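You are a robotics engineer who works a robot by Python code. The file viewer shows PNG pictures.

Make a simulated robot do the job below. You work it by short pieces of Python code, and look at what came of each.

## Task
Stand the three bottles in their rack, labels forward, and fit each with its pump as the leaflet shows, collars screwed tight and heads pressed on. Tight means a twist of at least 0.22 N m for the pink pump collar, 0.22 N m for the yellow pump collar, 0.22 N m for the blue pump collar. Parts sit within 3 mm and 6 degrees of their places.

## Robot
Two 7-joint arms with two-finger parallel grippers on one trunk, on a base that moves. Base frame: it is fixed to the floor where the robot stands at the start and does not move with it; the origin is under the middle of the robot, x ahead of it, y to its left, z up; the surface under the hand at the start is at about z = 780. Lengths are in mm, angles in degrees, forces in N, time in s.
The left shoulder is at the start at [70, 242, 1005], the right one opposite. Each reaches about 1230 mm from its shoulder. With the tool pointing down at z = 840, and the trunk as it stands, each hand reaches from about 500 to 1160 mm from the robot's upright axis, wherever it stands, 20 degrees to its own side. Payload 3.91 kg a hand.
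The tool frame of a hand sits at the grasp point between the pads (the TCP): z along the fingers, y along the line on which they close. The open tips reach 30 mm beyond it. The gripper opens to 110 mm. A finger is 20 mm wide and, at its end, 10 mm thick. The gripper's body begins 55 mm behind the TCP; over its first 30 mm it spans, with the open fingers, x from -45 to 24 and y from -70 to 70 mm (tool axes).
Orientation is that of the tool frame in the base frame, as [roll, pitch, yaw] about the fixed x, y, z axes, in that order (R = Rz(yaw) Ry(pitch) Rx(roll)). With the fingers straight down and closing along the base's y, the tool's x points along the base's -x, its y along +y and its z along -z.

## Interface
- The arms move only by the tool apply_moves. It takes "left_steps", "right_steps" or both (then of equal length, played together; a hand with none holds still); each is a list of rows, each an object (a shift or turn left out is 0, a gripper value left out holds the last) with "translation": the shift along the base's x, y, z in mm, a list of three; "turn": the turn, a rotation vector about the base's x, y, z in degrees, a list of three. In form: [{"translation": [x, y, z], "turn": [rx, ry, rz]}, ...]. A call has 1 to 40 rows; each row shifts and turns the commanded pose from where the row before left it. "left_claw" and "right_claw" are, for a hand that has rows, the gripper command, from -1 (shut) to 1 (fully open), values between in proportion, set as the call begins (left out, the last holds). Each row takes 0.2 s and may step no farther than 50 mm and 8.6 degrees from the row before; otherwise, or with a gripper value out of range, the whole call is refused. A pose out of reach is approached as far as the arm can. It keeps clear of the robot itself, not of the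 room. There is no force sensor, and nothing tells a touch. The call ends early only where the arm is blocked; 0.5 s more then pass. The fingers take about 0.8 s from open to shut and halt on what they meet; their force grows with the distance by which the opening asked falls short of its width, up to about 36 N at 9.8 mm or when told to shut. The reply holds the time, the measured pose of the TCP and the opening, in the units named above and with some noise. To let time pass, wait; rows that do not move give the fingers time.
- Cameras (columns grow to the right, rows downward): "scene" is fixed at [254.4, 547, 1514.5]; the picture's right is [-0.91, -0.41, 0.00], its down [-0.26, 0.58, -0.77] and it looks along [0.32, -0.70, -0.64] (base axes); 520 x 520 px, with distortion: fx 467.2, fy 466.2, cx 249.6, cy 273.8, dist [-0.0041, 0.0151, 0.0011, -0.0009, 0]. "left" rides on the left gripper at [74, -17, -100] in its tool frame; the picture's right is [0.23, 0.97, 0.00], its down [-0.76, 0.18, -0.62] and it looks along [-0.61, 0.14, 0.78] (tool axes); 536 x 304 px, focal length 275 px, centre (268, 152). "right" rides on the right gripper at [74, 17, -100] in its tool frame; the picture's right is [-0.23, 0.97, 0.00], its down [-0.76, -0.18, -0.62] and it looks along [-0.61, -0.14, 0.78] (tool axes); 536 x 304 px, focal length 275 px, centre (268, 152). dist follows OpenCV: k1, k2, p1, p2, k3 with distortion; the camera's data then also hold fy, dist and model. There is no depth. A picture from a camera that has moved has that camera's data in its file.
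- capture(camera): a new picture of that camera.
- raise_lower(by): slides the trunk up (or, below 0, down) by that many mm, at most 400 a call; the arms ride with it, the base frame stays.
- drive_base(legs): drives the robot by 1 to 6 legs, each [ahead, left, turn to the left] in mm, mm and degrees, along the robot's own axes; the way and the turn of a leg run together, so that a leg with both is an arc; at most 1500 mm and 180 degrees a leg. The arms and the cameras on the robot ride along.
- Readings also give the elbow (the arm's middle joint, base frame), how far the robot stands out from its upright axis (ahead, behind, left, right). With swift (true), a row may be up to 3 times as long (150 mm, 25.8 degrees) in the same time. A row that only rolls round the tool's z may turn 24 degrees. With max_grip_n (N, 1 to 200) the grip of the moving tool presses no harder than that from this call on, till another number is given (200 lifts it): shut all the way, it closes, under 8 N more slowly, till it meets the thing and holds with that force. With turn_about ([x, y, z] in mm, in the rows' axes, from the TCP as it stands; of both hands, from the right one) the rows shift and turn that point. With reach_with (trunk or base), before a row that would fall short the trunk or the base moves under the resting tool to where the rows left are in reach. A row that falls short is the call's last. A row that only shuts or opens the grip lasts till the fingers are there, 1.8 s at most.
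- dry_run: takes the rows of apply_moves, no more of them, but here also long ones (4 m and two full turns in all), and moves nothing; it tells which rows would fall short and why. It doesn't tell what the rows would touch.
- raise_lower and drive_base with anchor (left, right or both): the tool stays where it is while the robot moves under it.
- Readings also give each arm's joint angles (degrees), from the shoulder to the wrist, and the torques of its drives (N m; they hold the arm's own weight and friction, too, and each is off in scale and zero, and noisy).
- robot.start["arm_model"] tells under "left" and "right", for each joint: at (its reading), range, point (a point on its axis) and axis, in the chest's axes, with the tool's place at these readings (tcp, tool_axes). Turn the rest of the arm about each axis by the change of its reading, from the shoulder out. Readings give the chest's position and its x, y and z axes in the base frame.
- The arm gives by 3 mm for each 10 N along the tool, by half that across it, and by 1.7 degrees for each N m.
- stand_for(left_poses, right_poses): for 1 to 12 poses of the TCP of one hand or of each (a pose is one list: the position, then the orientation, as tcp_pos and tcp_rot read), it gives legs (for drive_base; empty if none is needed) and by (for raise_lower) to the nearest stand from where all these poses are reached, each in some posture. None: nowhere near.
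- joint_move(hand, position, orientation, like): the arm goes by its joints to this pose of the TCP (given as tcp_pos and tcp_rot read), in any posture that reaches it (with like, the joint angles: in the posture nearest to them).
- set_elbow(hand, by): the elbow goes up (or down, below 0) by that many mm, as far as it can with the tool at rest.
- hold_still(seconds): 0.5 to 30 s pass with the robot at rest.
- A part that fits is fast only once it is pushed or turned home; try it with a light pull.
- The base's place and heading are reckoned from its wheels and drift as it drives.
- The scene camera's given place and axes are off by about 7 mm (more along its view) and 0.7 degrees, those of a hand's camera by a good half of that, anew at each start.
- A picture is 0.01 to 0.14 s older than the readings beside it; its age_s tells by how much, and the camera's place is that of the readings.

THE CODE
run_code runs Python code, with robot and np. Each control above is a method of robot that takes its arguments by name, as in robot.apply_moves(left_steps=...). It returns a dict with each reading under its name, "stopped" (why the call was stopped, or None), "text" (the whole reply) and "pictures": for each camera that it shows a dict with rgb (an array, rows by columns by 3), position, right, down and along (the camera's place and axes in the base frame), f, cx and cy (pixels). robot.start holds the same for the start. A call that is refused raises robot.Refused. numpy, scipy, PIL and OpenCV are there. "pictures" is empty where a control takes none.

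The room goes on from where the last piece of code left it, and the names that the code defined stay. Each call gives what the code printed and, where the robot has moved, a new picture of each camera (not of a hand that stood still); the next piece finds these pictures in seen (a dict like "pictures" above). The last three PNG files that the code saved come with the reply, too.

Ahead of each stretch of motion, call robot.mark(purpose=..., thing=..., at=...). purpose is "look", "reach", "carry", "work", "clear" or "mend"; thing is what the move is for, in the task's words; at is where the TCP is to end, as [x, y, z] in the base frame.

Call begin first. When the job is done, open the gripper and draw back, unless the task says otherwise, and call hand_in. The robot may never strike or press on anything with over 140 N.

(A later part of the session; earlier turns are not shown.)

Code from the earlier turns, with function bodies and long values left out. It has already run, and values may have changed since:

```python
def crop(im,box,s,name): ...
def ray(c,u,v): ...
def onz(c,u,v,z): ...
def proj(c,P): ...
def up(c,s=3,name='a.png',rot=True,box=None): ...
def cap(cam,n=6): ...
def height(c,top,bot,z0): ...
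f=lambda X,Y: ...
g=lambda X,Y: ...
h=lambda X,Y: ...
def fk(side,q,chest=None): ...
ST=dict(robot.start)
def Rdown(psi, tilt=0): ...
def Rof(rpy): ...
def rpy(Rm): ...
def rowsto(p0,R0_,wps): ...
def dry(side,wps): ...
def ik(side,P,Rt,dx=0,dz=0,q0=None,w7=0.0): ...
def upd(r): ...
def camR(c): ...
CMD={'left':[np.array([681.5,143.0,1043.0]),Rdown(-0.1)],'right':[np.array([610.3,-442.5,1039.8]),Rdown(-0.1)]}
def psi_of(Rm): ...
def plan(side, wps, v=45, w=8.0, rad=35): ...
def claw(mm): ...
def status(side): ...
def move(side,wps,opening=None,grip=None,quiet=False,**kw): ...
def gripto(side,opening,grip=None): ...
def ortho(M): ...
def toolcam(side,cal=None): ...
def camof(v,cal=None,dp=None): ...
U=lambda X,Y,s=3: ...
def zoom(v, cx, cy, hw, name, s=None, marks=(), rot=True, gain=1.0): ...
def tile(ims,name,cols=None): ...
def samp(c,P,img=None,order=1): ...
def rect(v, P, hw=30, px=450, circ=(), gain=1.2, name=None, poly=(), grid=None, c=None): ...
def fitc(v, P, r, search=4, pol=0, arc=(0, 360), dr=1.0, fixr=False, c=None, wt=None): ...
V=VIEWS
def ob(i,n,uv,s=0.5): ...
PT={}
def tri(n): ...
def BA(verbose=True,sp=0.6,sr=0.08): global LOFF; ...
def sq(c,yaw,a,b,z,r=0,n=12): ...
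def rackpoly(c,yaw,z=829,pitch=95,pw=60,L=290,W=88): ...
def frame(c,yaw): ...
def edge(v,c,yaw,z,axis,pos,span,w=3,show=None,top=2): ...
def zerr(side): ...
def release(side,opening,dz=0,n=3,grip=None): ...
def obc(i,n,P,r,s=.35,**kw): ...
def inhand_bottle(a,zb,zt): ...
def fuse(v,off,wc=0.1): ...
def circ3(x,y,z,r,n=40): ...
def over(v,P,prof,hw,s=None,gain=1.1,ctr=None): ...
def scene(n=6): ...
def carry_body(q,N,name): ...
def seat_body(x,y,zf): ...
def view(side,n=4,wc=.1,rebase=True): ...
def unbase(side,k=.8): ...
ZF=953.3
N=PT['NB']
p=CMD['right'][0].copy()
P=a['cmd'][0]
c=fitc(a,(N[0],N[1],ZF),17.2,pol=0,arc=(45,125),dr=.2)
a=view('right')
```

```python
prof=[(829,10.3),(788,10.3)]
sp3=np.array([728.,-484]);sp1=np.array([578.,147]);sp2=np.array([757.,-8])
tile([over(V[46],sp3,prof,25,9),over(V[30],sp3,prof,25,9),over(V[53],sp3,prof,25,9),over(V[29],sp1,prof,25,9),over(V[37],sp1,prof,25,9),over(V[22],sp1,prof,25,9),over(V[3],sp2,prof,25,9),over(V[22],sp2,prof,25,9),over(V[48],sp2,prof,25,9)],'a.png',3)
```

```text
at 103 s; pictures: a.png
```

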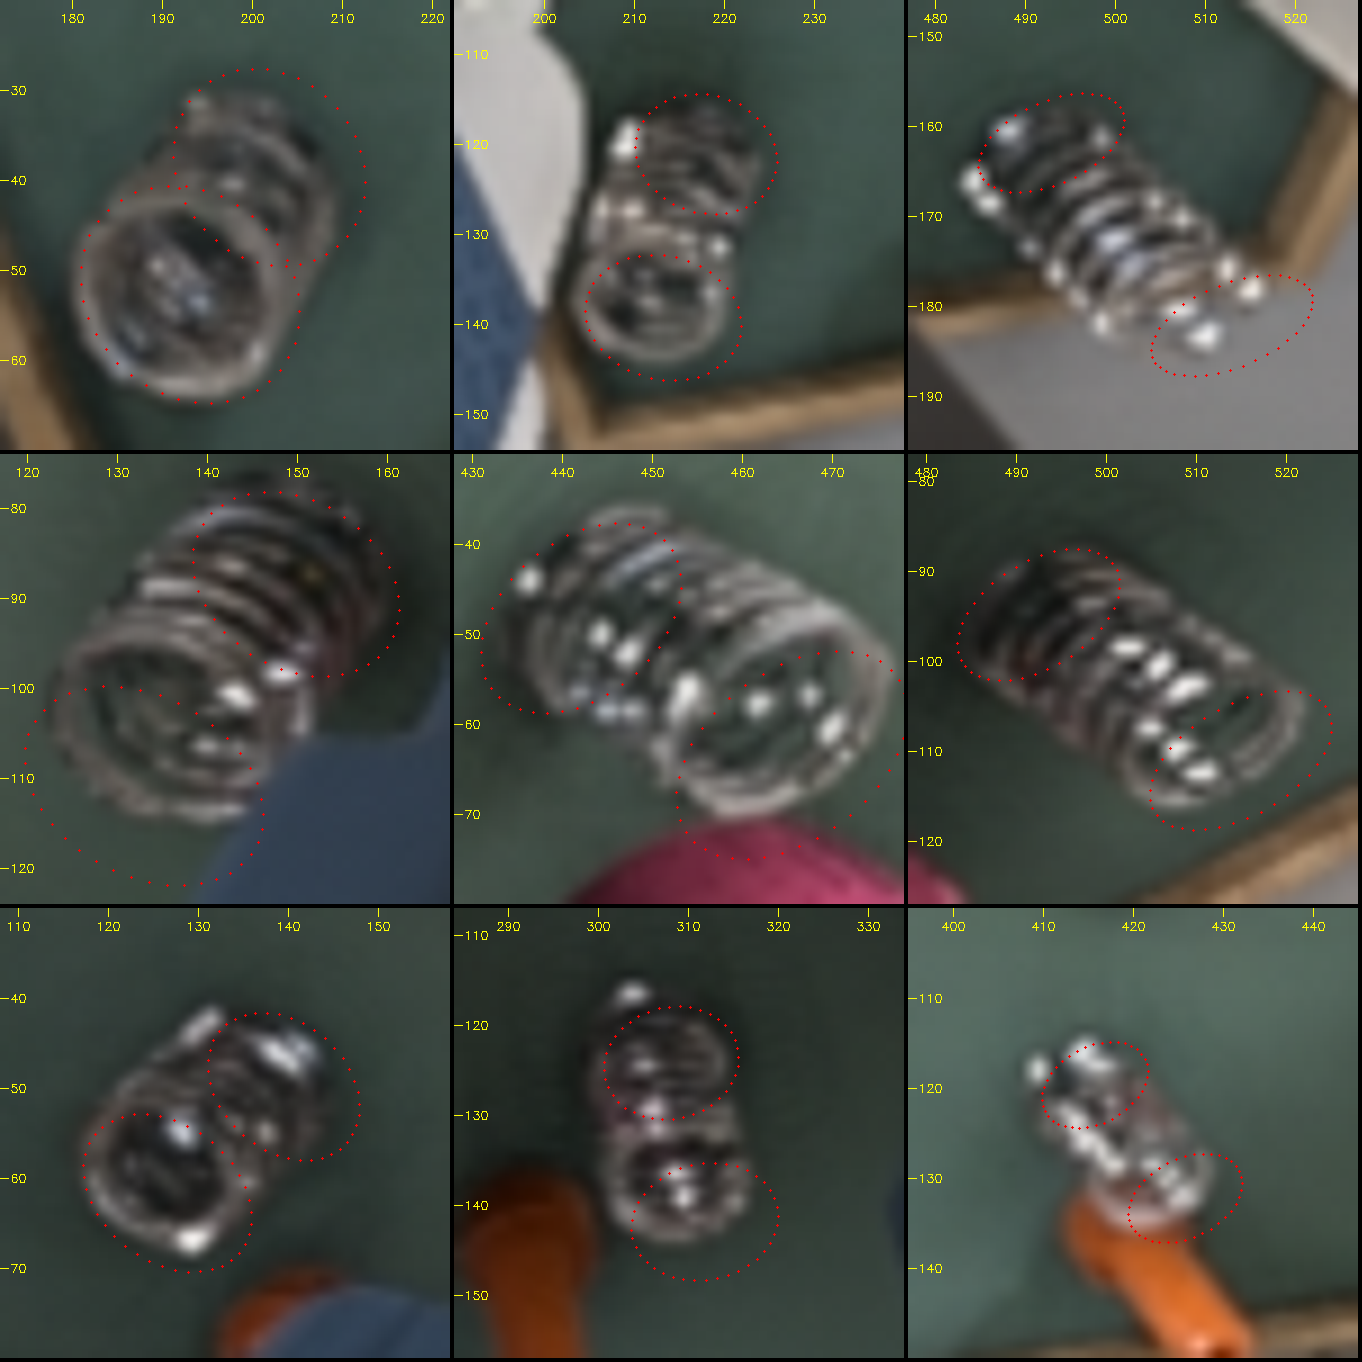

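```python
for n,d in {'spr3':{46:(191.6,52.6),30:(211.7,137.3),53:(507.3,179.3)},'spr1':{29:(137.2,104.8),37:(463.5,58.8),22:(512,109.2)},'spr2':{3:(126,58.8),22:(308.7,138.2),48:(422.2,130.6)}}.items():
    for i,p in d.items(): ob(i,n,p,.6)
    PT[n]=tri(n);print(n,PT[n])
q=PT['spr3'];unbase('right')
robot.mark(purpose='reach',thing='spring',at=[q[0],q[1],870])
r=move('right',[((q[0]-25,q[1]+22,935),-97),((q[0],q[1],872),-97,25)],opening=40,rad=30)
a=view('right')
c=fitc(a,q,9.2,pol=0,dr=1.2);print(c)
rect(a,q,22,600,circ=[(*c[0][:2],c[1])],name='a.png',gain=1.3)
q=PT['ball1']
robot.mark(purpose='reach',thing='ball',at=[q[0],q[1],819])
CMD['left'][0]=V[29]['cmd0'][0].copy()
r=move('left',[((q[0],q[1]+1,880),-97),((q[0],q[1],850),-97,25)],opening=24,rad=20)
b=view('left')
rect(b,q,30,600,circ=[(*q[:2],6)],name='b.png',gain=1.5);
```

```text
spr3 [ 729.4 -489.   818.9]
spr1 [577.9 149.3 821.5]
spr2 [757.3 -11.3 822.2]
right t 105.6 cmd [ 729.4 -489.   872. ] -97 err [ 2.4 -1.4 -0.9] [0.22, 0.17, 0.0] open 39.9 q [108.1, 56.0, -110.0, 84.1, -79.6, 85.9, -57.2] tq [62.08, -7.62, 24.95, -1.1, -0.5, -0.51, 0.11]
view 55 right at [ 731.2 -490.6  871.3] fused-cmd [ 1.9 -1.6 -0.7] [0.14, 0.14, -0.06] cum [ 2.  -1.7 -0.6]
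(array([ 726.8, -491.3,  818.9]), 9.65, 4.9)
left t 106.9 cmd [683.6 185.9 850. ] -97 err [-1.4 -0.9  0.5] [-0.09, 0.11, 0.1] open 33.4 q [89.2, 42.5, -84.2, 98.5, 89.8, -95.0, -40.9] tq [53.65, 2.92, 11.56, -0.5, 0.18, 0.03, -0.44]
view 56 left at [682.8 185.5 850.6] fused-cmd [-0.8 -0.4  0.6] [-0.01, 0.12, 0.08] cum [-0.8 -0.4  0.6]
at 107 s; pictures: scene, right, left, a.png, b.png
```

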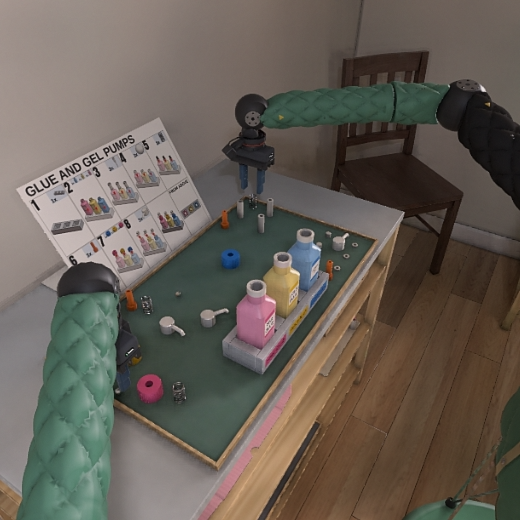

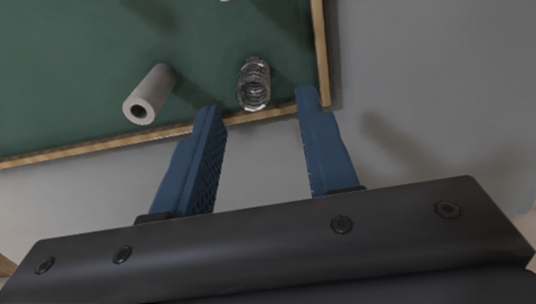

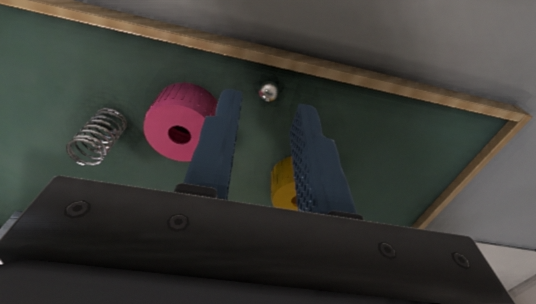

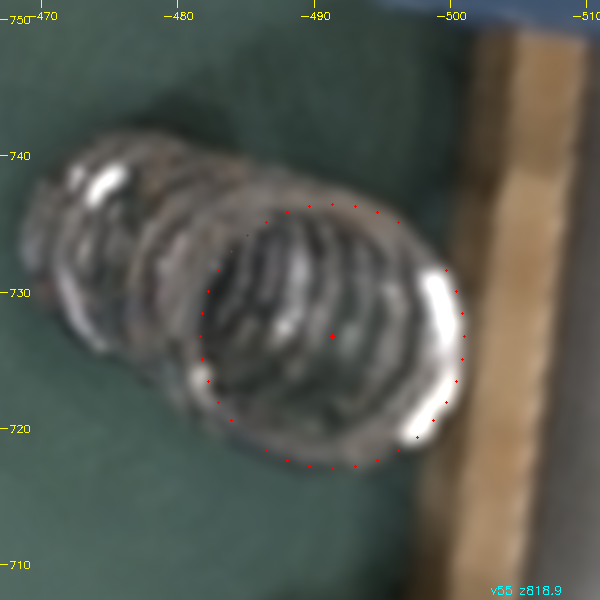

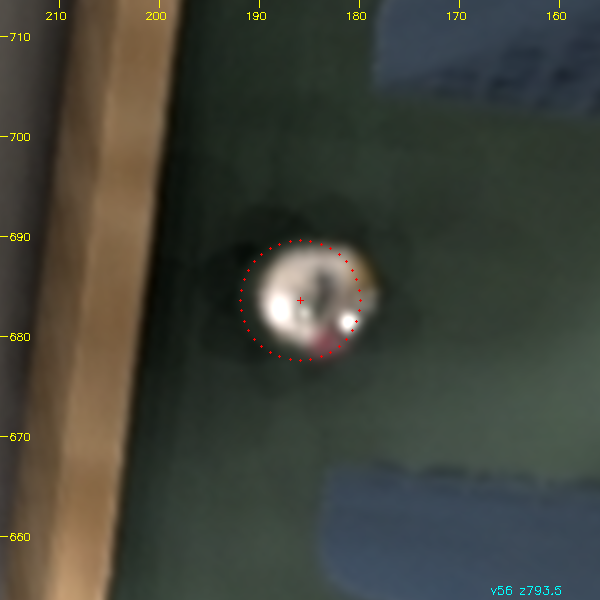

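```python
def pick_ball(side,x,y,ps):
    r=move(side,[((x,y,830),ps,12),((x,y,819),ps,6)],opening=24,rad=2)
    r=gripto(side,0,grip=12)
    a=view(side);P=a['cmd'][0]
    return rect(a,(P[0],P[1],793.3),20,450,circ=[(*P[:2],6)],gain=1.6)
I1=pick_ball('left',683.8,184.6,-97)
assert 10<ST['left_opening']<13
N=PT['NP'];unbase('left');p=CMD['left'][0].copy()
robot.mark(purpose='carry',thing='ball',at=[N[0],N[1],987])
r=move('left',[((p[0],p[1],880),-97,35),((600,90,1000),-97),((N[0]+6,N[1]+6,1008),-97),((N[0],N[1],989),-97,15)],rad=30)
a=view('left');up(a,2,'c.png')
P=a['cmd'][0]
c=fitc(a,(N[0],N[1],ZF),17.2,pol=0,arc=(45,125),dr=.2);print(c)
tile([I1,rect(a,(N[0],N[1],ZF),30,450,circ=[(*N[:2],17.2),(*N[:2],11.5),(*P[:2],6,P[2]-25.3)],gain=1.3)],'a.png')
```

```text
left t 108.5 cmd [683.8 184.6 819. ] -97 err [ 0.7  0.3 -1. ] [-0.09, 0.11, 0.1] open 24.1 q [87.1, 42.5, -84.7, 98.4, 88.0, -93.3, -41.0] tq [54.37, 2.44, 11.49, -0.66, 0.35, -0.01, -0.4]
left t 109.8 cmd [683.8 184.6 819. ] -97 err [ 0.4  0.4 -0.8] [-0.17, 0.22, 0.1] open 11.4 q [87.1, 42.5, -84.6, 98.4, 88.1, -93.3, -41.0] tq [53.27, 1.91, 11.54, -0.37, 0.29, 0.15, -0.47]
view 57 left at [684.  185.1 818.7] fused-cmd [ 0.2  0.5 -0.3] [-0.1, 0.19, 0.08] cum [-0.6  0.1  0.3]
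left t 112.5 cmd [504.1 -15.8 989. ] -97 err [ 0.7  0.1 -0.7] [0.07, -0.21, -0.0] open 10.8 q [98.7, 29.1, -79.1, 113.3, 102.4, -100.7, -10.7] tq [51.02, 0.86, 10.45, -3.08, 0.4, 0.14, -0.47]
view 58 left at [504.9 -16.4 988.2] fused-cmd [ 0.8 -0.6 -0.8] [0.08, -0.15, 0.02] cum [ 0.7 -0.6 -0.7]
(array([504.3, -15.7, 953.3]), 16.62, 4.9)
at 112 s; pictures: scene, left, c.png, a.png
```

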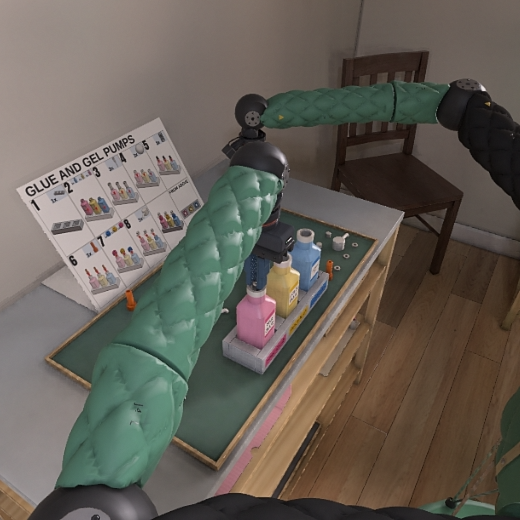

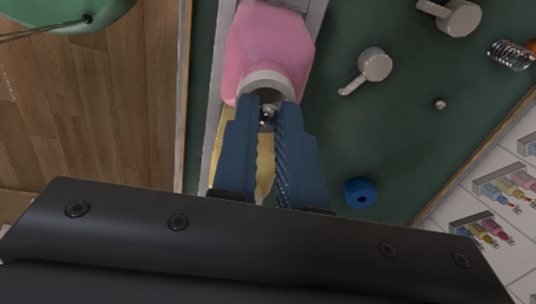

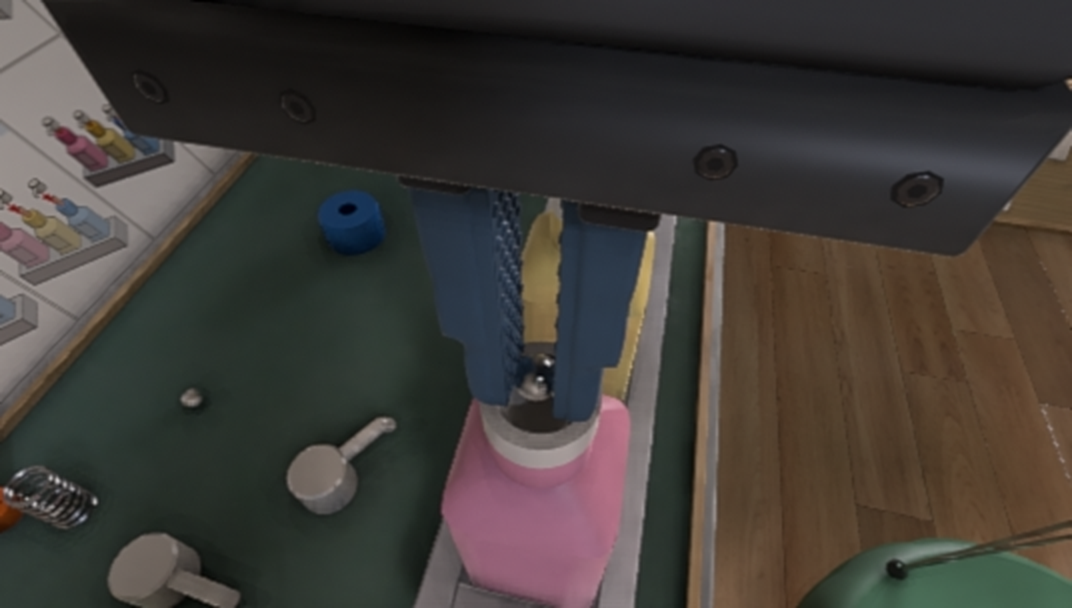

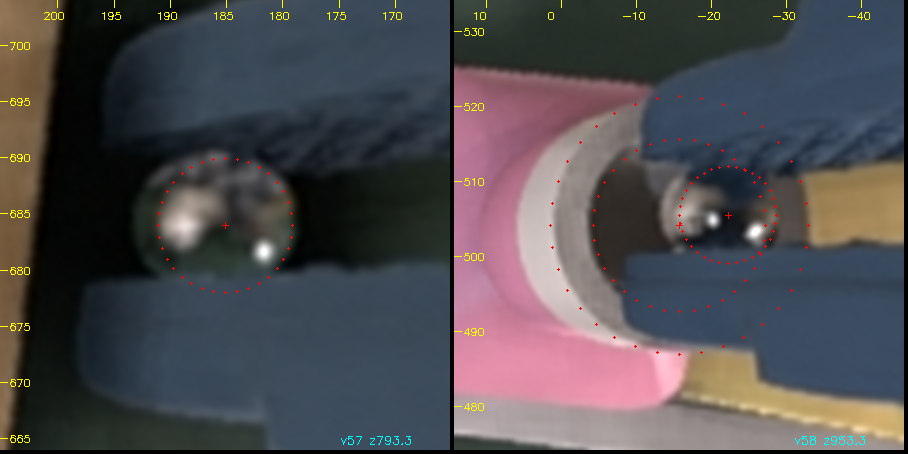

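```python
r=move('left',[((504.3,-16.5,985.5),-97,5)])
r=release('left',24,0,n=3)
robot.mark(purpose='clear',thing='ball',at=[516,-59,1025])
r=move('left',[((505,-20,1005),-97,30),((517,-58,1025),-97,35)],rad=12)
a=view('left')
I1=rect(a,(N[0],N[1],ZF),25,450,gain=1.8)
q=PT['ball2'];unbase('left')
robot.mark(purpose='reach',thing='ball',at=[q[0],q[1],819])
r=move('left',[((620,-75,1005),-97),((q[0]-3,q[1],905),-97),((q[0],q[1],850),-97,25)],rad=30)
b=view('left')
tile([I1,rect(b,q,20,450,circ=[(*q[:2],6)],gain=1.8)],'a.png')
```

```text
left t 112.9 cmd [504.3 -16.5 985.5] -97 err [0.2 0.8 0.3] [0.07, -0.21, -0.0] open 10.8 q [98.5, 29.2, -79.2, 113.5, 102.2, -100.5, -10.7] tq [51.54, 0.62, 10.45, -2.77, 0.19, 0.11, -0.39]
left t 113.9 cmd [504.3 -16.5 985.5] -97 err [-0.5  2.1  0.2] [0.09, -0.11, -0.0] open 23.9 q [98.6, 29.2, -79.2, 113.4, 102.3, -100.6, -10.7] tq [50.94, 0.93, 10.34, -3.07, 0.31, 0.07, -0.42]
left t 115.0 cmd [ 517.  -58. 1025.] -97 err [-1.6 -0.4  2.3] [0.19, -0.12, -0.0] open 23.9 q [104.0, 24.5, -81.5, 107.7, 106.0, -99.5, -11.3] tq [51.33, 1.42, 10.51, -3.28, 0.26, 0.15, -0.41]
view 59 left at [ 516.3  -58.2 1027.1] fused-cmd [-0.7 -0.2  2.1] [0.21, -0.06, -0.01] cum [-0.  -0.8  1.3]
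left t 117.4 cmd [722.7 -80.8 850. ] -97 err [ 0.7  1.1 -0.6] [0.07, -0.21, -0.0] open 23.9 q [92.8, 16.6, -89.6, 81.7, 91.7, -91.2, -31.7] tq [59.27, 2.13, 10.26, -1.08, 0.32, 0.08, -0.41]
view 60 left at [723.3 -80.5 849.3] fused-cmd [ 0.6  0.3 -0.7] [0.11, -0.16, 0.05] cum [ 0.6  0.2 -0.4]
at 117 s; pictures: scene, left, a.png
```

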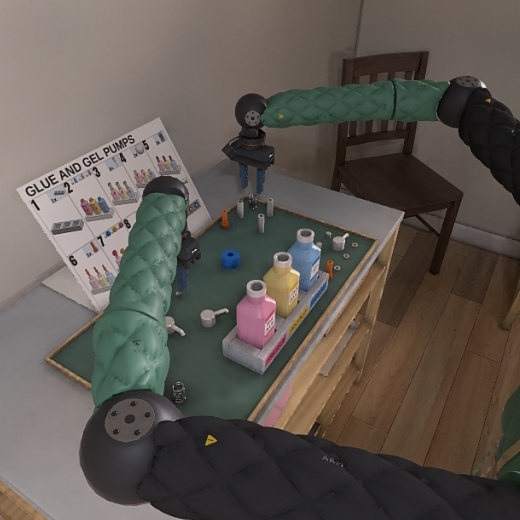

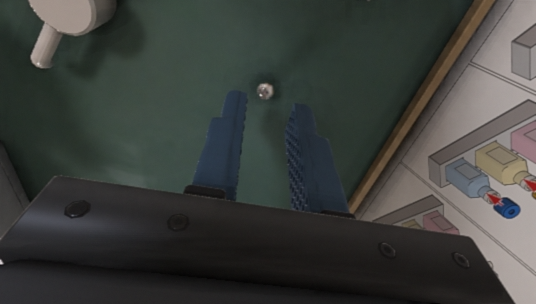

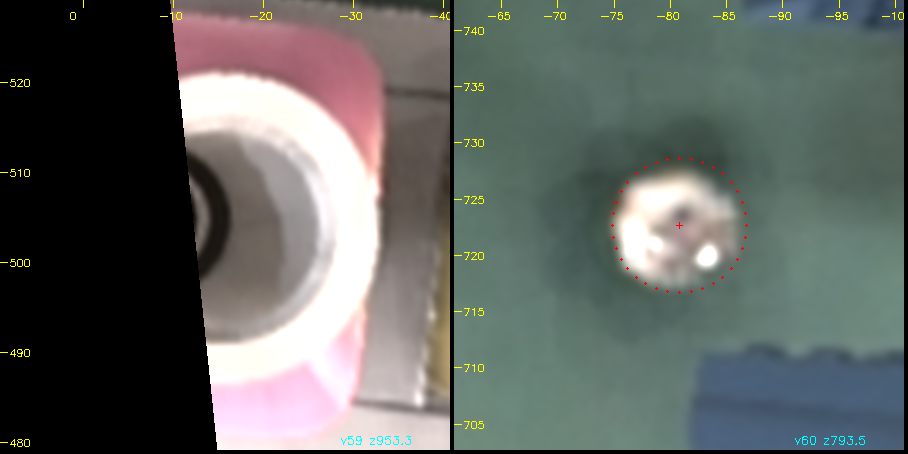

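```python
I1=pick_ball('left',722.7,-80.6,-97)
assert 10<ST['left_opening']<13
N=PT['NY'];unbase('left');p=CMD['left'][0].copy()
robot.mark(purpose='carry',thing='ball',at=[N[0],N[1],987])
r=move('left',[((p[0],p[1],880),-97,35),((620,-95,1003),-97),((N[0]+8,N[1]+1,1008),-97),((N[0],N[1],989),-97,15)],rad=30)
a=view('left');up(a,2,'c.png')
P=a['cmd'][0]
c=fitc(a,(N[0],N[1],ZF),17.0,pol=0,arc=(45,125),dr=.2);print(c)
tile([I1,rect(a,(N[0],N[1],ZF),30,450,circ=[(*N[:2],17.2),(*N[:2],11.5),(*P[:2],6,P[2]-25.3)],gain=1.3)],'a.png')
```

```text
left t 118.6 cmd [722.7 -80.6 819. ] -97 err [ 0.8 -1.6  0.9] [0.09, -0.11, -0.0] open 23.9 q [91.1, 16.6, -90.6, 81.8, 90.4, -89.5, -31.6] tq [62.45, 1.27, 11.4, -0.7, 0.35, 0.12, -0.43]
left t 120.0 cmd [722.7 -80.6 819. ] -97 err [-1.1 -0.9  1.3] [-0.01, -0.1, -0.0] open 11.1 q [91.1, 16.7, -90.5, 81.9, 90.4, -89.6, -31.5] tq [62.66, 1.49, 11.27, -0.97, 0.32, 0.09, -0.45]
view 61 left at [721.7 -81.9 819.6] fused-cmd [-1.  -1.3  0.6] [0.06, -0.04, 0.05] cum [-0.4 -1.1  0.2]
left t 122.7 cmd [ 492.6 -110.3  989. ] -97 err [-1.2 -0.9  1.7] [-0.01, -0.1, -0.0] open 11.1 q [101.4, 19.7, -82.5, 108.8, 103.2, -97.0, -6.2] tq [52.57, 2.35, 10.97, -3.47, 0.4, 0.02, -0.49]
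view 62 left at [ 492.1 -110.3  990.4] fused-cmd [-0.5  0.   1.4] [0.08, -0.06, 0.01] cum [-0.6 -0.2  1.4]
(array([ 491.9, -110.7,  953.3]), 16.24, 4.9)
at 123 s; pictures: scene, left, c.png, a.png
```

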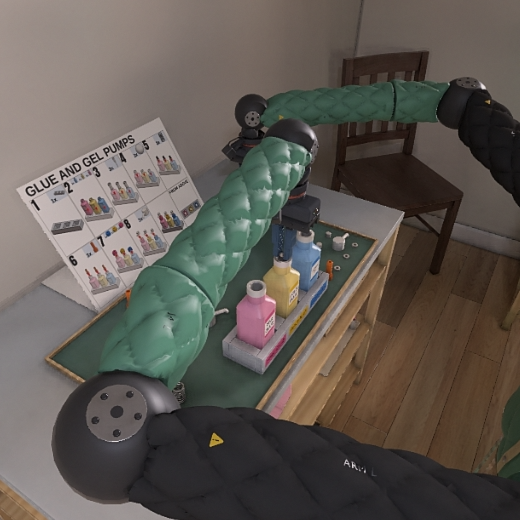

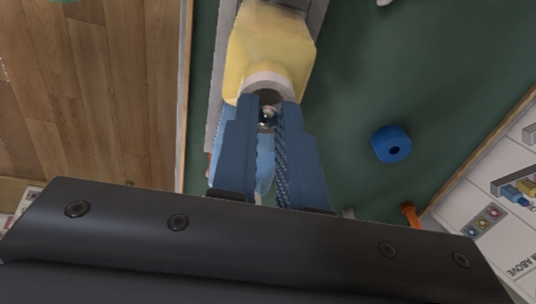

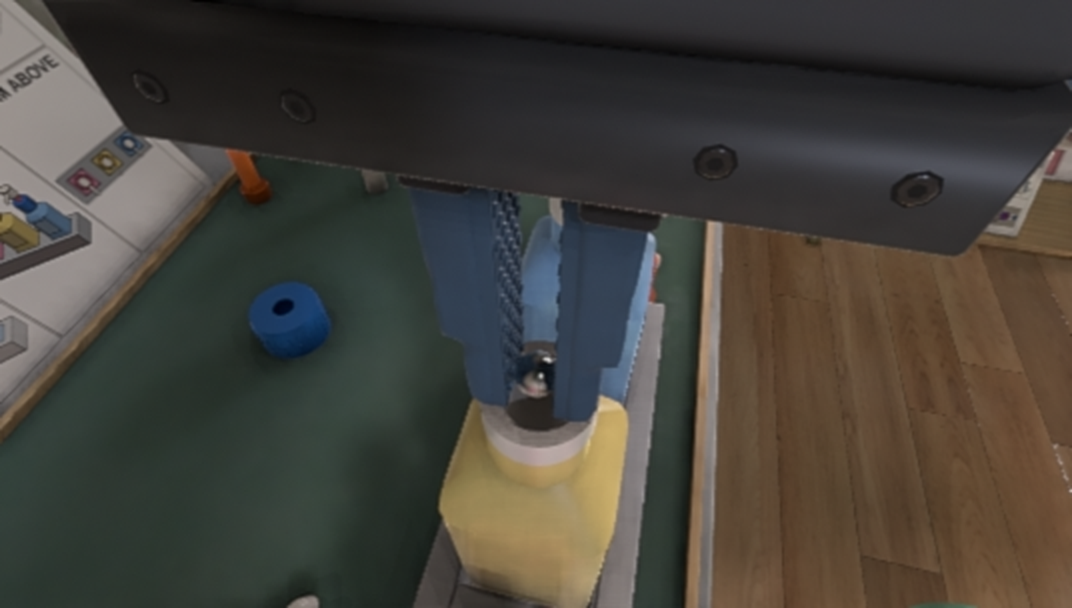

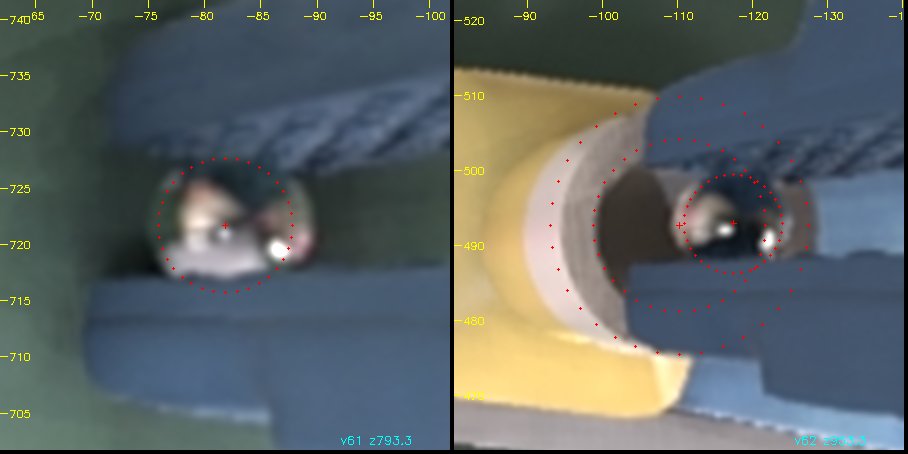

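```python
r=move('left',[((492.0,-110.5,985.8),-97,5)])
r=release('left',26,0,n=3)
q=PT['spr2'];unbase('left');p=CMD['left'][0].copy()
robot.mark(purpose='reach',thing='spring',at=[q[0],q[1],840])
r=move('left',[((p[0]+3,p[1],1010),-97,30),((640,-55,1005),-50),((q[0]-4,q[1],915),-7),((q[0],q[1],868),-7,25)],opening=38,rad=25)
b=view('left');up(b,2,'c.png')
c=fitc(b,(q[0],q[1],822),9.2,pol=0,dr=1.2);print(c)
tile([rect(b,(q[0],q[1],822),20,600,circ=[(*c[0][:2],c[1])],gain=1.8),over(b,c[0],[(822,10),(787.6,10)],36,8,gain=1.8)],'a.png')
```

```text
left t 123.2 cmd [ 492.  -110.5  985.8] -97 err [-0.3  0.2  0.7] [-0.01, -0.1, -0.0] open 11.1 q [101.1, 19.7, -82.7, 108.9, 102.9, -96.8, -6.1] tq [52.56, 2.64, 10.68, -2.85, 0.31, 0.0, -0.49]
left t 124.4 cmd [ 492.  -110.5  985.8] -97 err [0.8 1.7 0.2] [0.21, 0.08, 0.1] open 26.2 q [101.1, 19.8, -82.7, 108.9, 103.0, -96.9, -6.2] tq [51.06, 1.9, 10.05, -3.01, 0.13, 0.06, -0.42]
left t 127.8 cmd [757.3 -11.3 868. ] -7 err [-0.3 -1.4 -0.8] [-0.07, 0.21, 0.0] open 38.1 q [96.6, 20.9, -93.9, 79.6, 96.0, -89.2, 51.7] tq [62.75, 1.36, 11.46, -1.8, 0.29, 0.12, -0.4]
view 63 left at [757.3 -11.9 867.2] fused-cmd [-0.  -0.6 -0.8] [0.02, 0.17, 0.01] cum [-0.1 -0.6 -0.5]
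(array([758.8, -11.3, 822. ]), 9.76, 4.8)
at 128 s; pictures: scene, left, c.png, a.png
```

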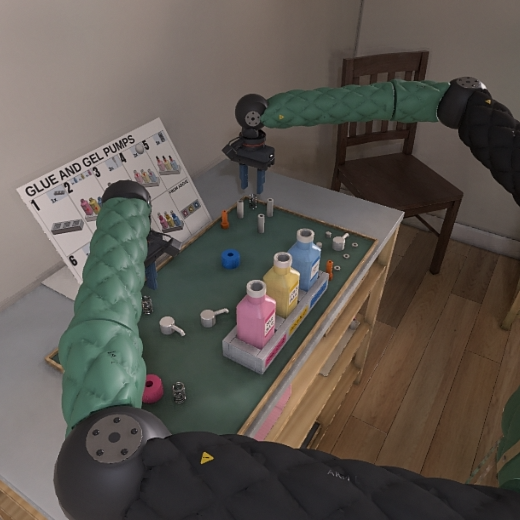

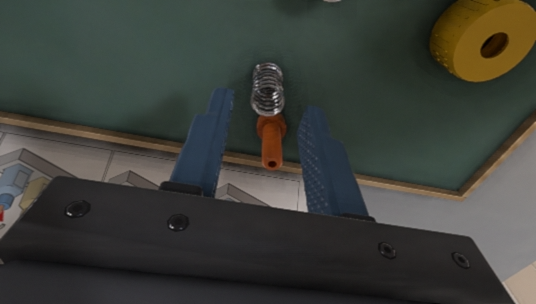

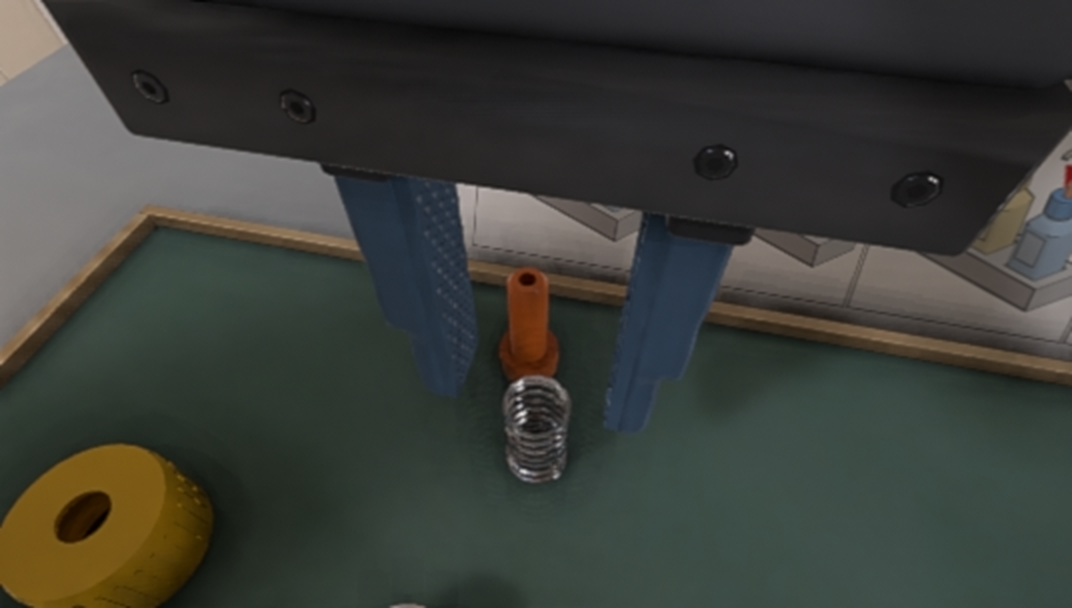

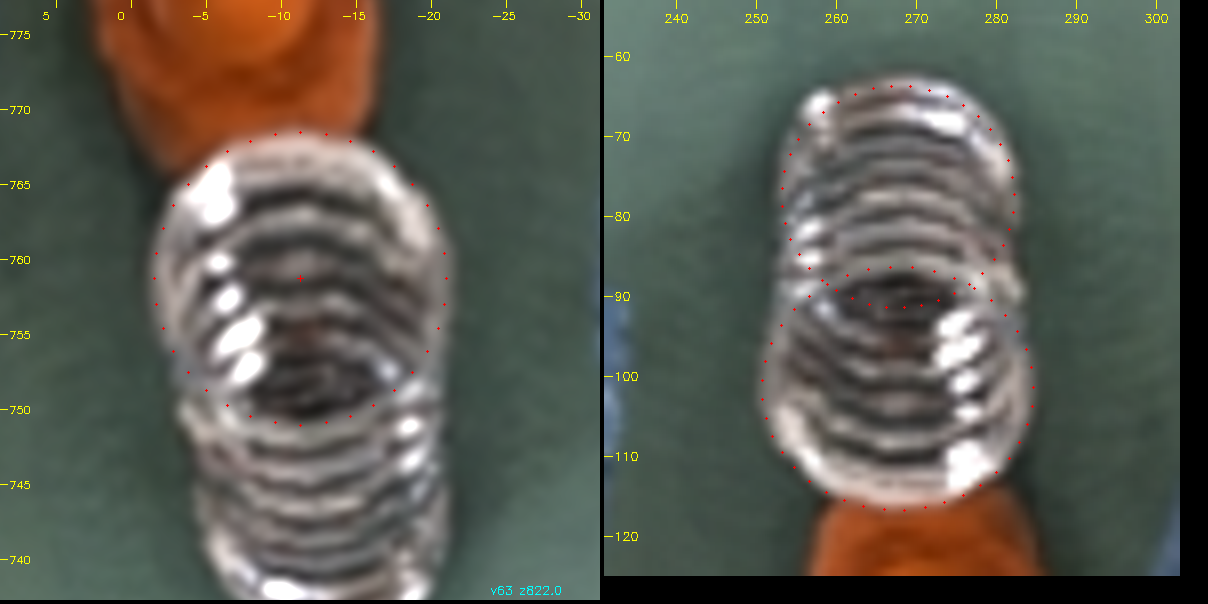

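```python
def pick_spring(side,x,y,ps):
    r=move(side,[((x,y,838),ps,10)])
    r=gripto(side,0,grip=10)
    a=view(side);P=a['cmd'][0]
    return a,over(a,P,[(822.5,10),(787.6,10)],36,6,gain=1.6)
a0,I1=pick_spring('left',758.0,-11.4,-7)
N=PT['NY'];unbase('left');p=CMD['left'][0].copy();hb=a0['cmd'][0][2]-787.6
robot.mark(purpose='carry',thing='spring',at=[N[0],N[1],987])
r=move('left',[((p[0]-2,p[1],900),-7,35),((620,-65,1025),-7),((N[0]+8,N[1]+3,1030),-7),((N[0],N[1],1008),-7,15)],rad=30)
a=view('left');up(a,2,'c.png')
P=a['cmd'][0]
c=fitc(a,(N[0],N[1],ZF),17.0,pol=0,arc=(100,260),dr=.2);print(c)
tile([I1,over(a,P,[(P[2]-hb+35,10),(P[2]-hb,10)],36,6,gain=1.6),rect(a,(N[0],N[1],ZF),25,600,circ=[(*c[0][:2],17.2),(*c[0][:2],11.5)],gain=1.3)],'a.png')
```

```text
left t 128.8 cmd [758.  -11.4 838. ] -7 err [-0.9  2.6 -0.2] [0.02, 0.2, -0.0] open 38.1 q [94.7, 21.1, -94.3, 80.1, 94.5, -87.9, 51.9] tq [63.97, 2.01, 11.48, -1.48, 0.26, 0.11, -0.38]
left t 130.6 cmd [758.  -11.4 838. ] -7 err [0.1 1.3 0.6] [0.3, -0.04, -0.0] open 19.0 q [94.7, 21.0, -94.3, 80.0, 94.3, -88.0, 51.8] tq [61.73, 1.63, 10.45, -2.01, 0.28, 0.09, -0.49]
view 64 left at [757.6 -10.4 838.2] fused-cmd [-0.4  1.   0.2] [0.22, 0.03, 0.01] cum [-0.5  0.3 -0.4]
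left t 133.6 cmd [ 492.6 -110.3 1008. ] -7 err [-2.1  0.4  2.2] [0.29, -0.14, 0.0] open 18.5 q [107.2, 20.0, -86.9, 108.1, 107.6, -93.4, 82.2] tq [50.86, 1.75, 10.37, -4.2, 0.23, 0.16, -0.47]
view 65 left at [ 491.2 -109.7 1009.7] fused-cmd [-1.4  0.5  1.7] [0.18, -0.01, 0.02] cum [-1.5  0.6  1.6]
(array([ 492.1, -109.5,  953.3]), 16.66, 3.9)
at 134 s; pictures: scene, left, c.png, a.png
```

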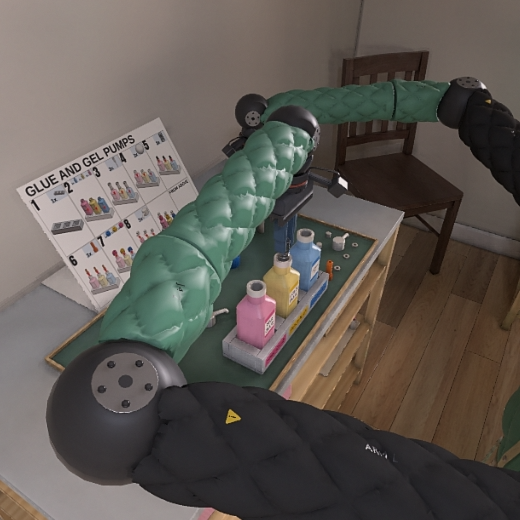

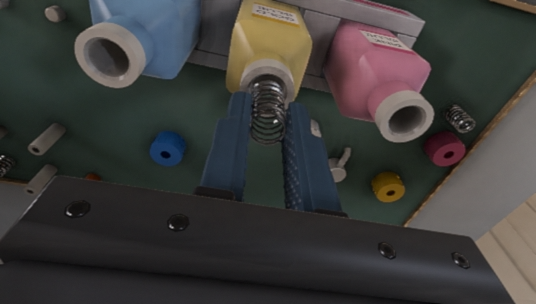

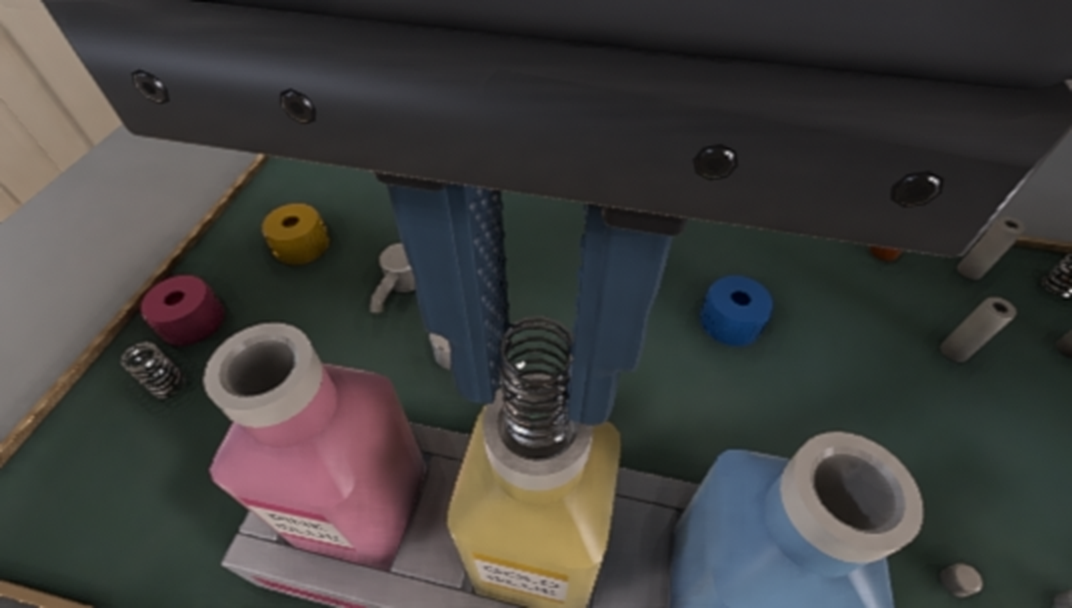

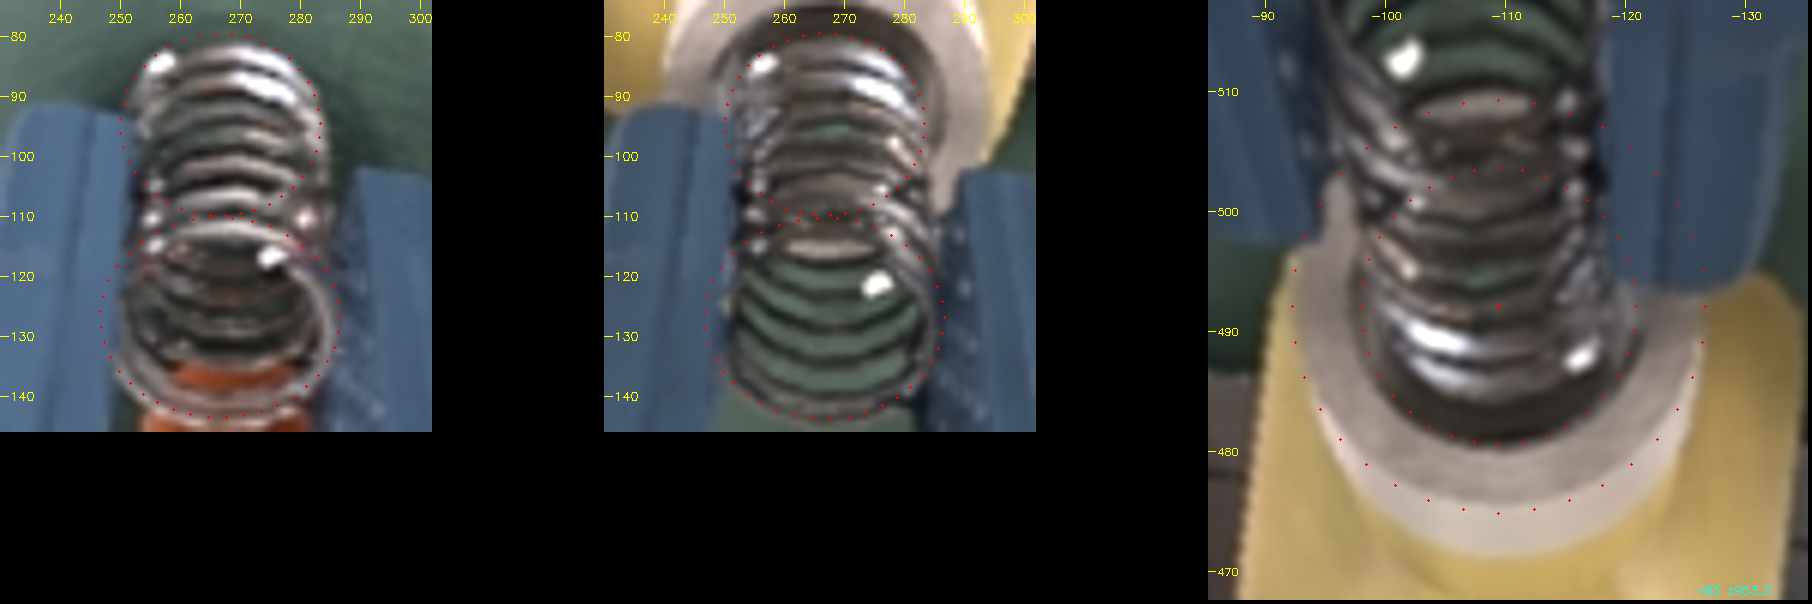

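```python
r=move('left',[((491.6,-109.5,986.5),-7,6)])
a=view('left',rebase=False);P=a['cmd'][0]
I1=over(a,P,[(P[2]-hb+35,10),(P[2]-hb,10)],40,7,gain=1.6)
if zerr('left')<2.5:
    r=release('left',36,0,n=3)
    b=view('left',rebase=False)
    tile([I1,over(b,P,[(ZF,17)],40,7,gain=1.8)],'a.png')
else: tile([I1],'a.png')
```

```text
left t 134.9 cmd [ 491.6 -109.5  986.5] -7 err [ 1.8 -1.4 -1.3] [0.3, -0.04, -0.0] open 18.5 q [105.7, 20.0, -87.8, 108.8, 105.8, -92.3, 82.5] tq [50.66, 2.21, 10.25, -3.99, 0.51, 0.06, -0.49]
view 66 left at [ 492.6 -110.2  985.2] fused-cmd [ 1.  -0.7 -1.3] [0.21, 0.1, -0.02] cum [-0.5 -0.1  0.3]
left t 136.2 cmd [ 491.6 -109.5  986.5] -7 err [ 1.  -1.4 -0.8] [0.3, -0.04, -0.0] open 35.8 q [105.7, 20.0, -87.9, 108.7, 105.9, -92.4, 82.4] tq [52.12, 2.37, 10.68, -3.86, 0.33, 0.08, -0.45]
view 67 left at [ 492.4 -110.4  985.7] fused-cmd [ 0.8 -0.9 -0.8] [0.23, 0.08, -0.0] cum [-0.7 -0.4  0.9]
at 136 s; pictures: scene, left, a.png
```

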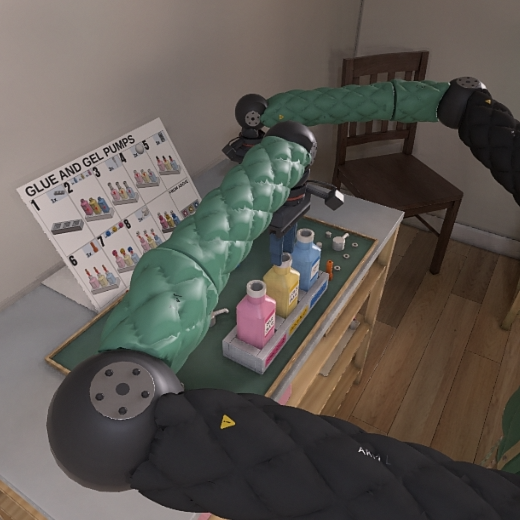

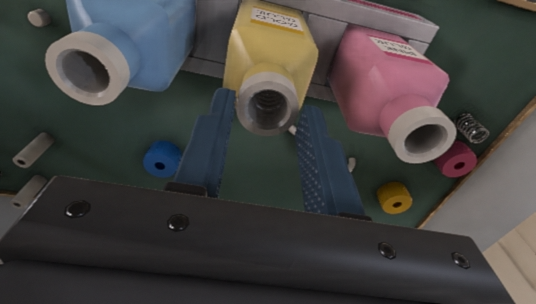

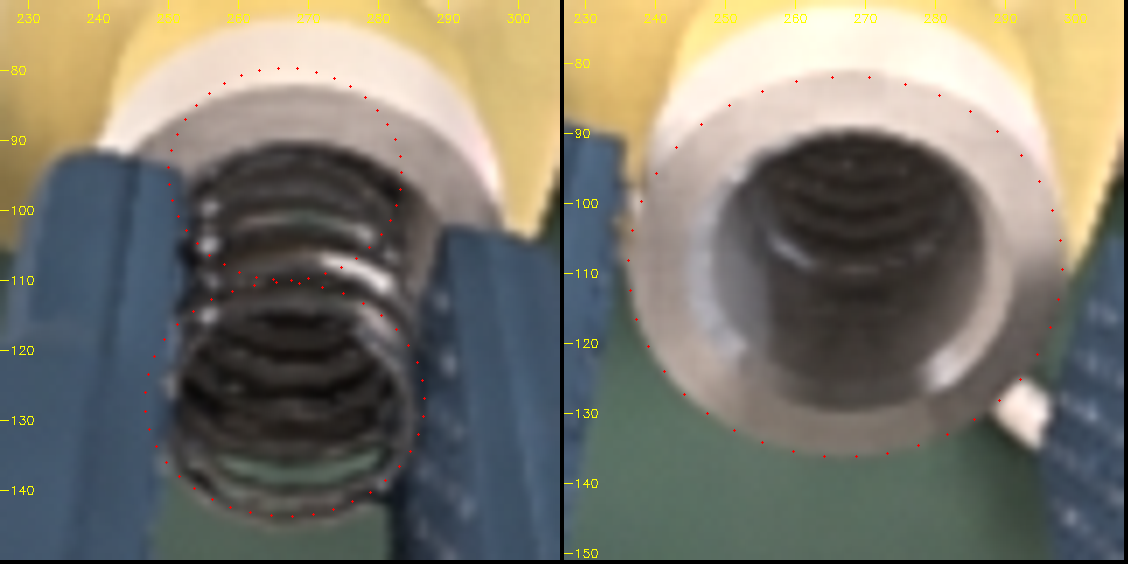

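```python
q=PT['spr1'];unbase('left');p=CMD['left'][0].copy()
robot.mark(purpose='reach',thing='spring',at=[q[0],q[1],838])
r=move('left',[((p[0]+2,p[1],1012),-7,30),((560,90,1005),-7),((q[0]-1,q[1]-2,915),-7),((q[0],q[1],868),-7,25)],opening=38,rad=25)
b=view('left')
def fitspring(b,q):
    ps=psi_of(b['cmd'][1])
    c=fitc(b,(q[0],q[1],822.5),10,pol=0,fixr=True,arc=(ps-100,ps+100),search=3)
    print(c)
    tile([rect(b,(q[0],q[1],822.5),20,500,circ=[(*c[0][:2],c[1])],gain=1.6),over(b,c[0],[(822.5,10),(787.6,10)],36,7,gain=1.6)],'a.png')
    return c[0]
c=fitspring(b,q)
```

```text
left t 138.8 cmd [577.9 149.3 868. ] -7 err [-1.4  0.3 -0.7] [0.2, -0.02, -0.0] open 37.7 q [98.0, 45.3, -93.4, 113.2, 95.5, -89.7, 60.8] tq [48.16, -0.06, 10.88, -2.05, 0.28, 0.13, -0.39]
view 68 left at [576.4 149.7 867.9] fused-cmd [-1.4  0.4 -0.1] [0.14, 0.07, -0.04] cum [-1.7  0.5  0.2]
(array([579.1, 151. , 822.5]), 10.0, 5.5)
at 139 s; pictures: scene, left, a.png
```

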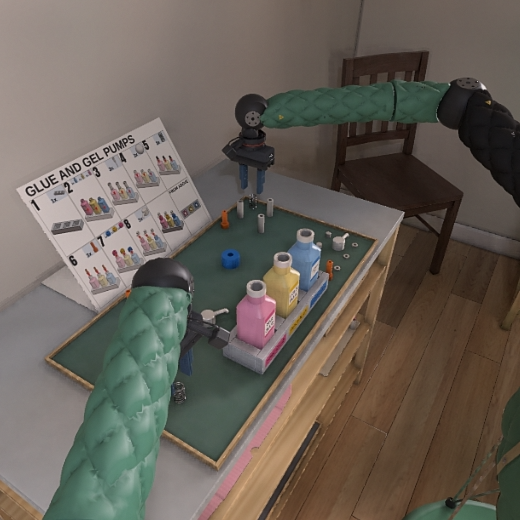

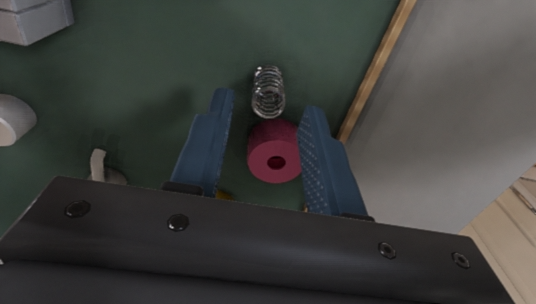

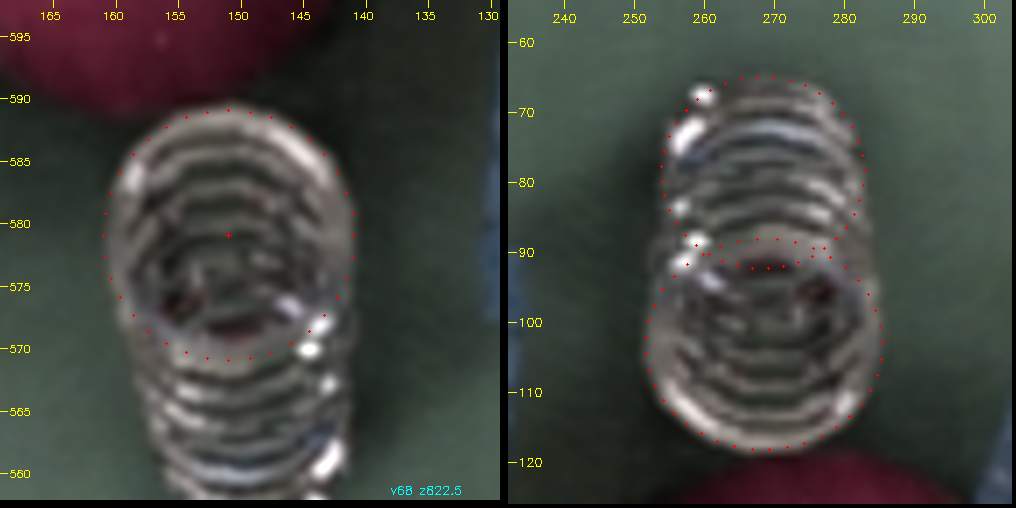

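```python
a0,I1=pick_spring('left',578.6,150.8,-7)
N=PT['NP'];unbase('left');p=CMD['left'][0].copy();hb=a0['cmd'][0][2]-787.6
robot.mark(purpose='carry',thing='spring',at=[N[0],N[1],987])
r=move('left',[((p[0]-1,p[1]-1,900),-7,35),((565,75,1030),-7),((537,-8,1040),-7)],rad=30)
a=view('left',rebase=False)
I2=rect(a,(N[0],N[1],ZF),20,432,gain=2.2)
r=move('left',[((N[0]+4,N[1],1022),-7,30),((N[0],N[1],1008),-7,15)],rad=10)
a=view('left')
P=a['cmd'][0]
def fitflange(a,N):
    ps=psi_of(a['cmd'][1])
    c=fitc(a,(N[0],N[1],ZF),12.2,pol=1,arc=(ps+180-50,ps+180+50),fixr=True,search=2.5)
    c2=fitc(a,(N[0],N[1],ZF-12),17.0,pol=0,arc=(ps+180-75,ps+180+75),fixr=True,search=2.5)
    print('flange inner',c,'lower edge',c2);return c[0],c2[0]
c,c2=fitflange(a,N)
tile([I2,over(a,P,[(P[2]-hb+35,10),(P[2]-hb,10)],36,6,gain=1.6),rect(a,(N[0],N[1],ZF),25,600,circ=[(*c[:2],17.0),(*c[:2],12.2),(*c[:2],17.0,ZF-12)],gain=1.3)],'a.png')
```

```text
left t 140.0 cmd [578.6 150.8 838. ] -7 err [ 0.5 -0.6  0.2] [0.21, 0.07, -0.0] open 37.7 q [95.8, 45.3, -94.2, 113.0, 93.3, -88.2, 60.5] tq [48.34, 0.76, 10.89, -1.4, 0.31, 0.13, -0.45]
left t 141.6 cmd [578.6 150.8 838. ] -7 err [ 0.  -0.7 -0.1] [0.02, 0.2, -0.0] open 19.9 q [95.7, 45.3, -94.1, 113.0, 93.4, -88.3, 60.5] tq [48.25, 0.19, 10.94, -1.3, 0.32, 0.12, -0.38]
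view 69 left at [579.  150.4 837.7] fused-cmd [ 0.4 -0.4 -0.3] [0.0, 0.17, -0.01] cum [-1.3  0.1 -0.1]
left t 143.7 cmd [ 537.   -8. 1040.] -7 err [1.3 0.9 0.7] [0.12, 0.19, 0.1] open 19.8 q [108.1, 29.5, -86.2, 107.4, 108.6, -97.1, 72.7] tq [50.55, 0.43, 10.8, -4.26, 0.25, 0.15, -0.46]
view 70 left at [ 537.9   -7.4 1040.5] fused-cmd [0.9 0.6 0.5] [0.06, 0.21, 0.03] cum [0.6 0.6 0.5]
left t 144.9 cmd [ 504.1  -15.8 1008. ] -7 err [-1.   0.3  0.6] [0.02, 0.2, -0.0] open 19.8 q [106.5, 29.9, -86.6, 112.8, 107.4, -94.9, 77.1] tq [49.7, 1.07, 10.68, -4.27, 0.38, 0.15, -0.41]
view 71 left at [ 503.2  -15.6 1008.3] fused-cmd [-0.9  0.2  0.3] [0.03, 0.17, -0.05] cum [-1.2  0.2  0.3]
flange inner (array([504.5, -14. , 953.3]), 12.2, 8.7) lower edge (array([504.5, -14. , 941.3]), 17.0, 4.2)
at 145 s; pictures: scene, left, a.png
```

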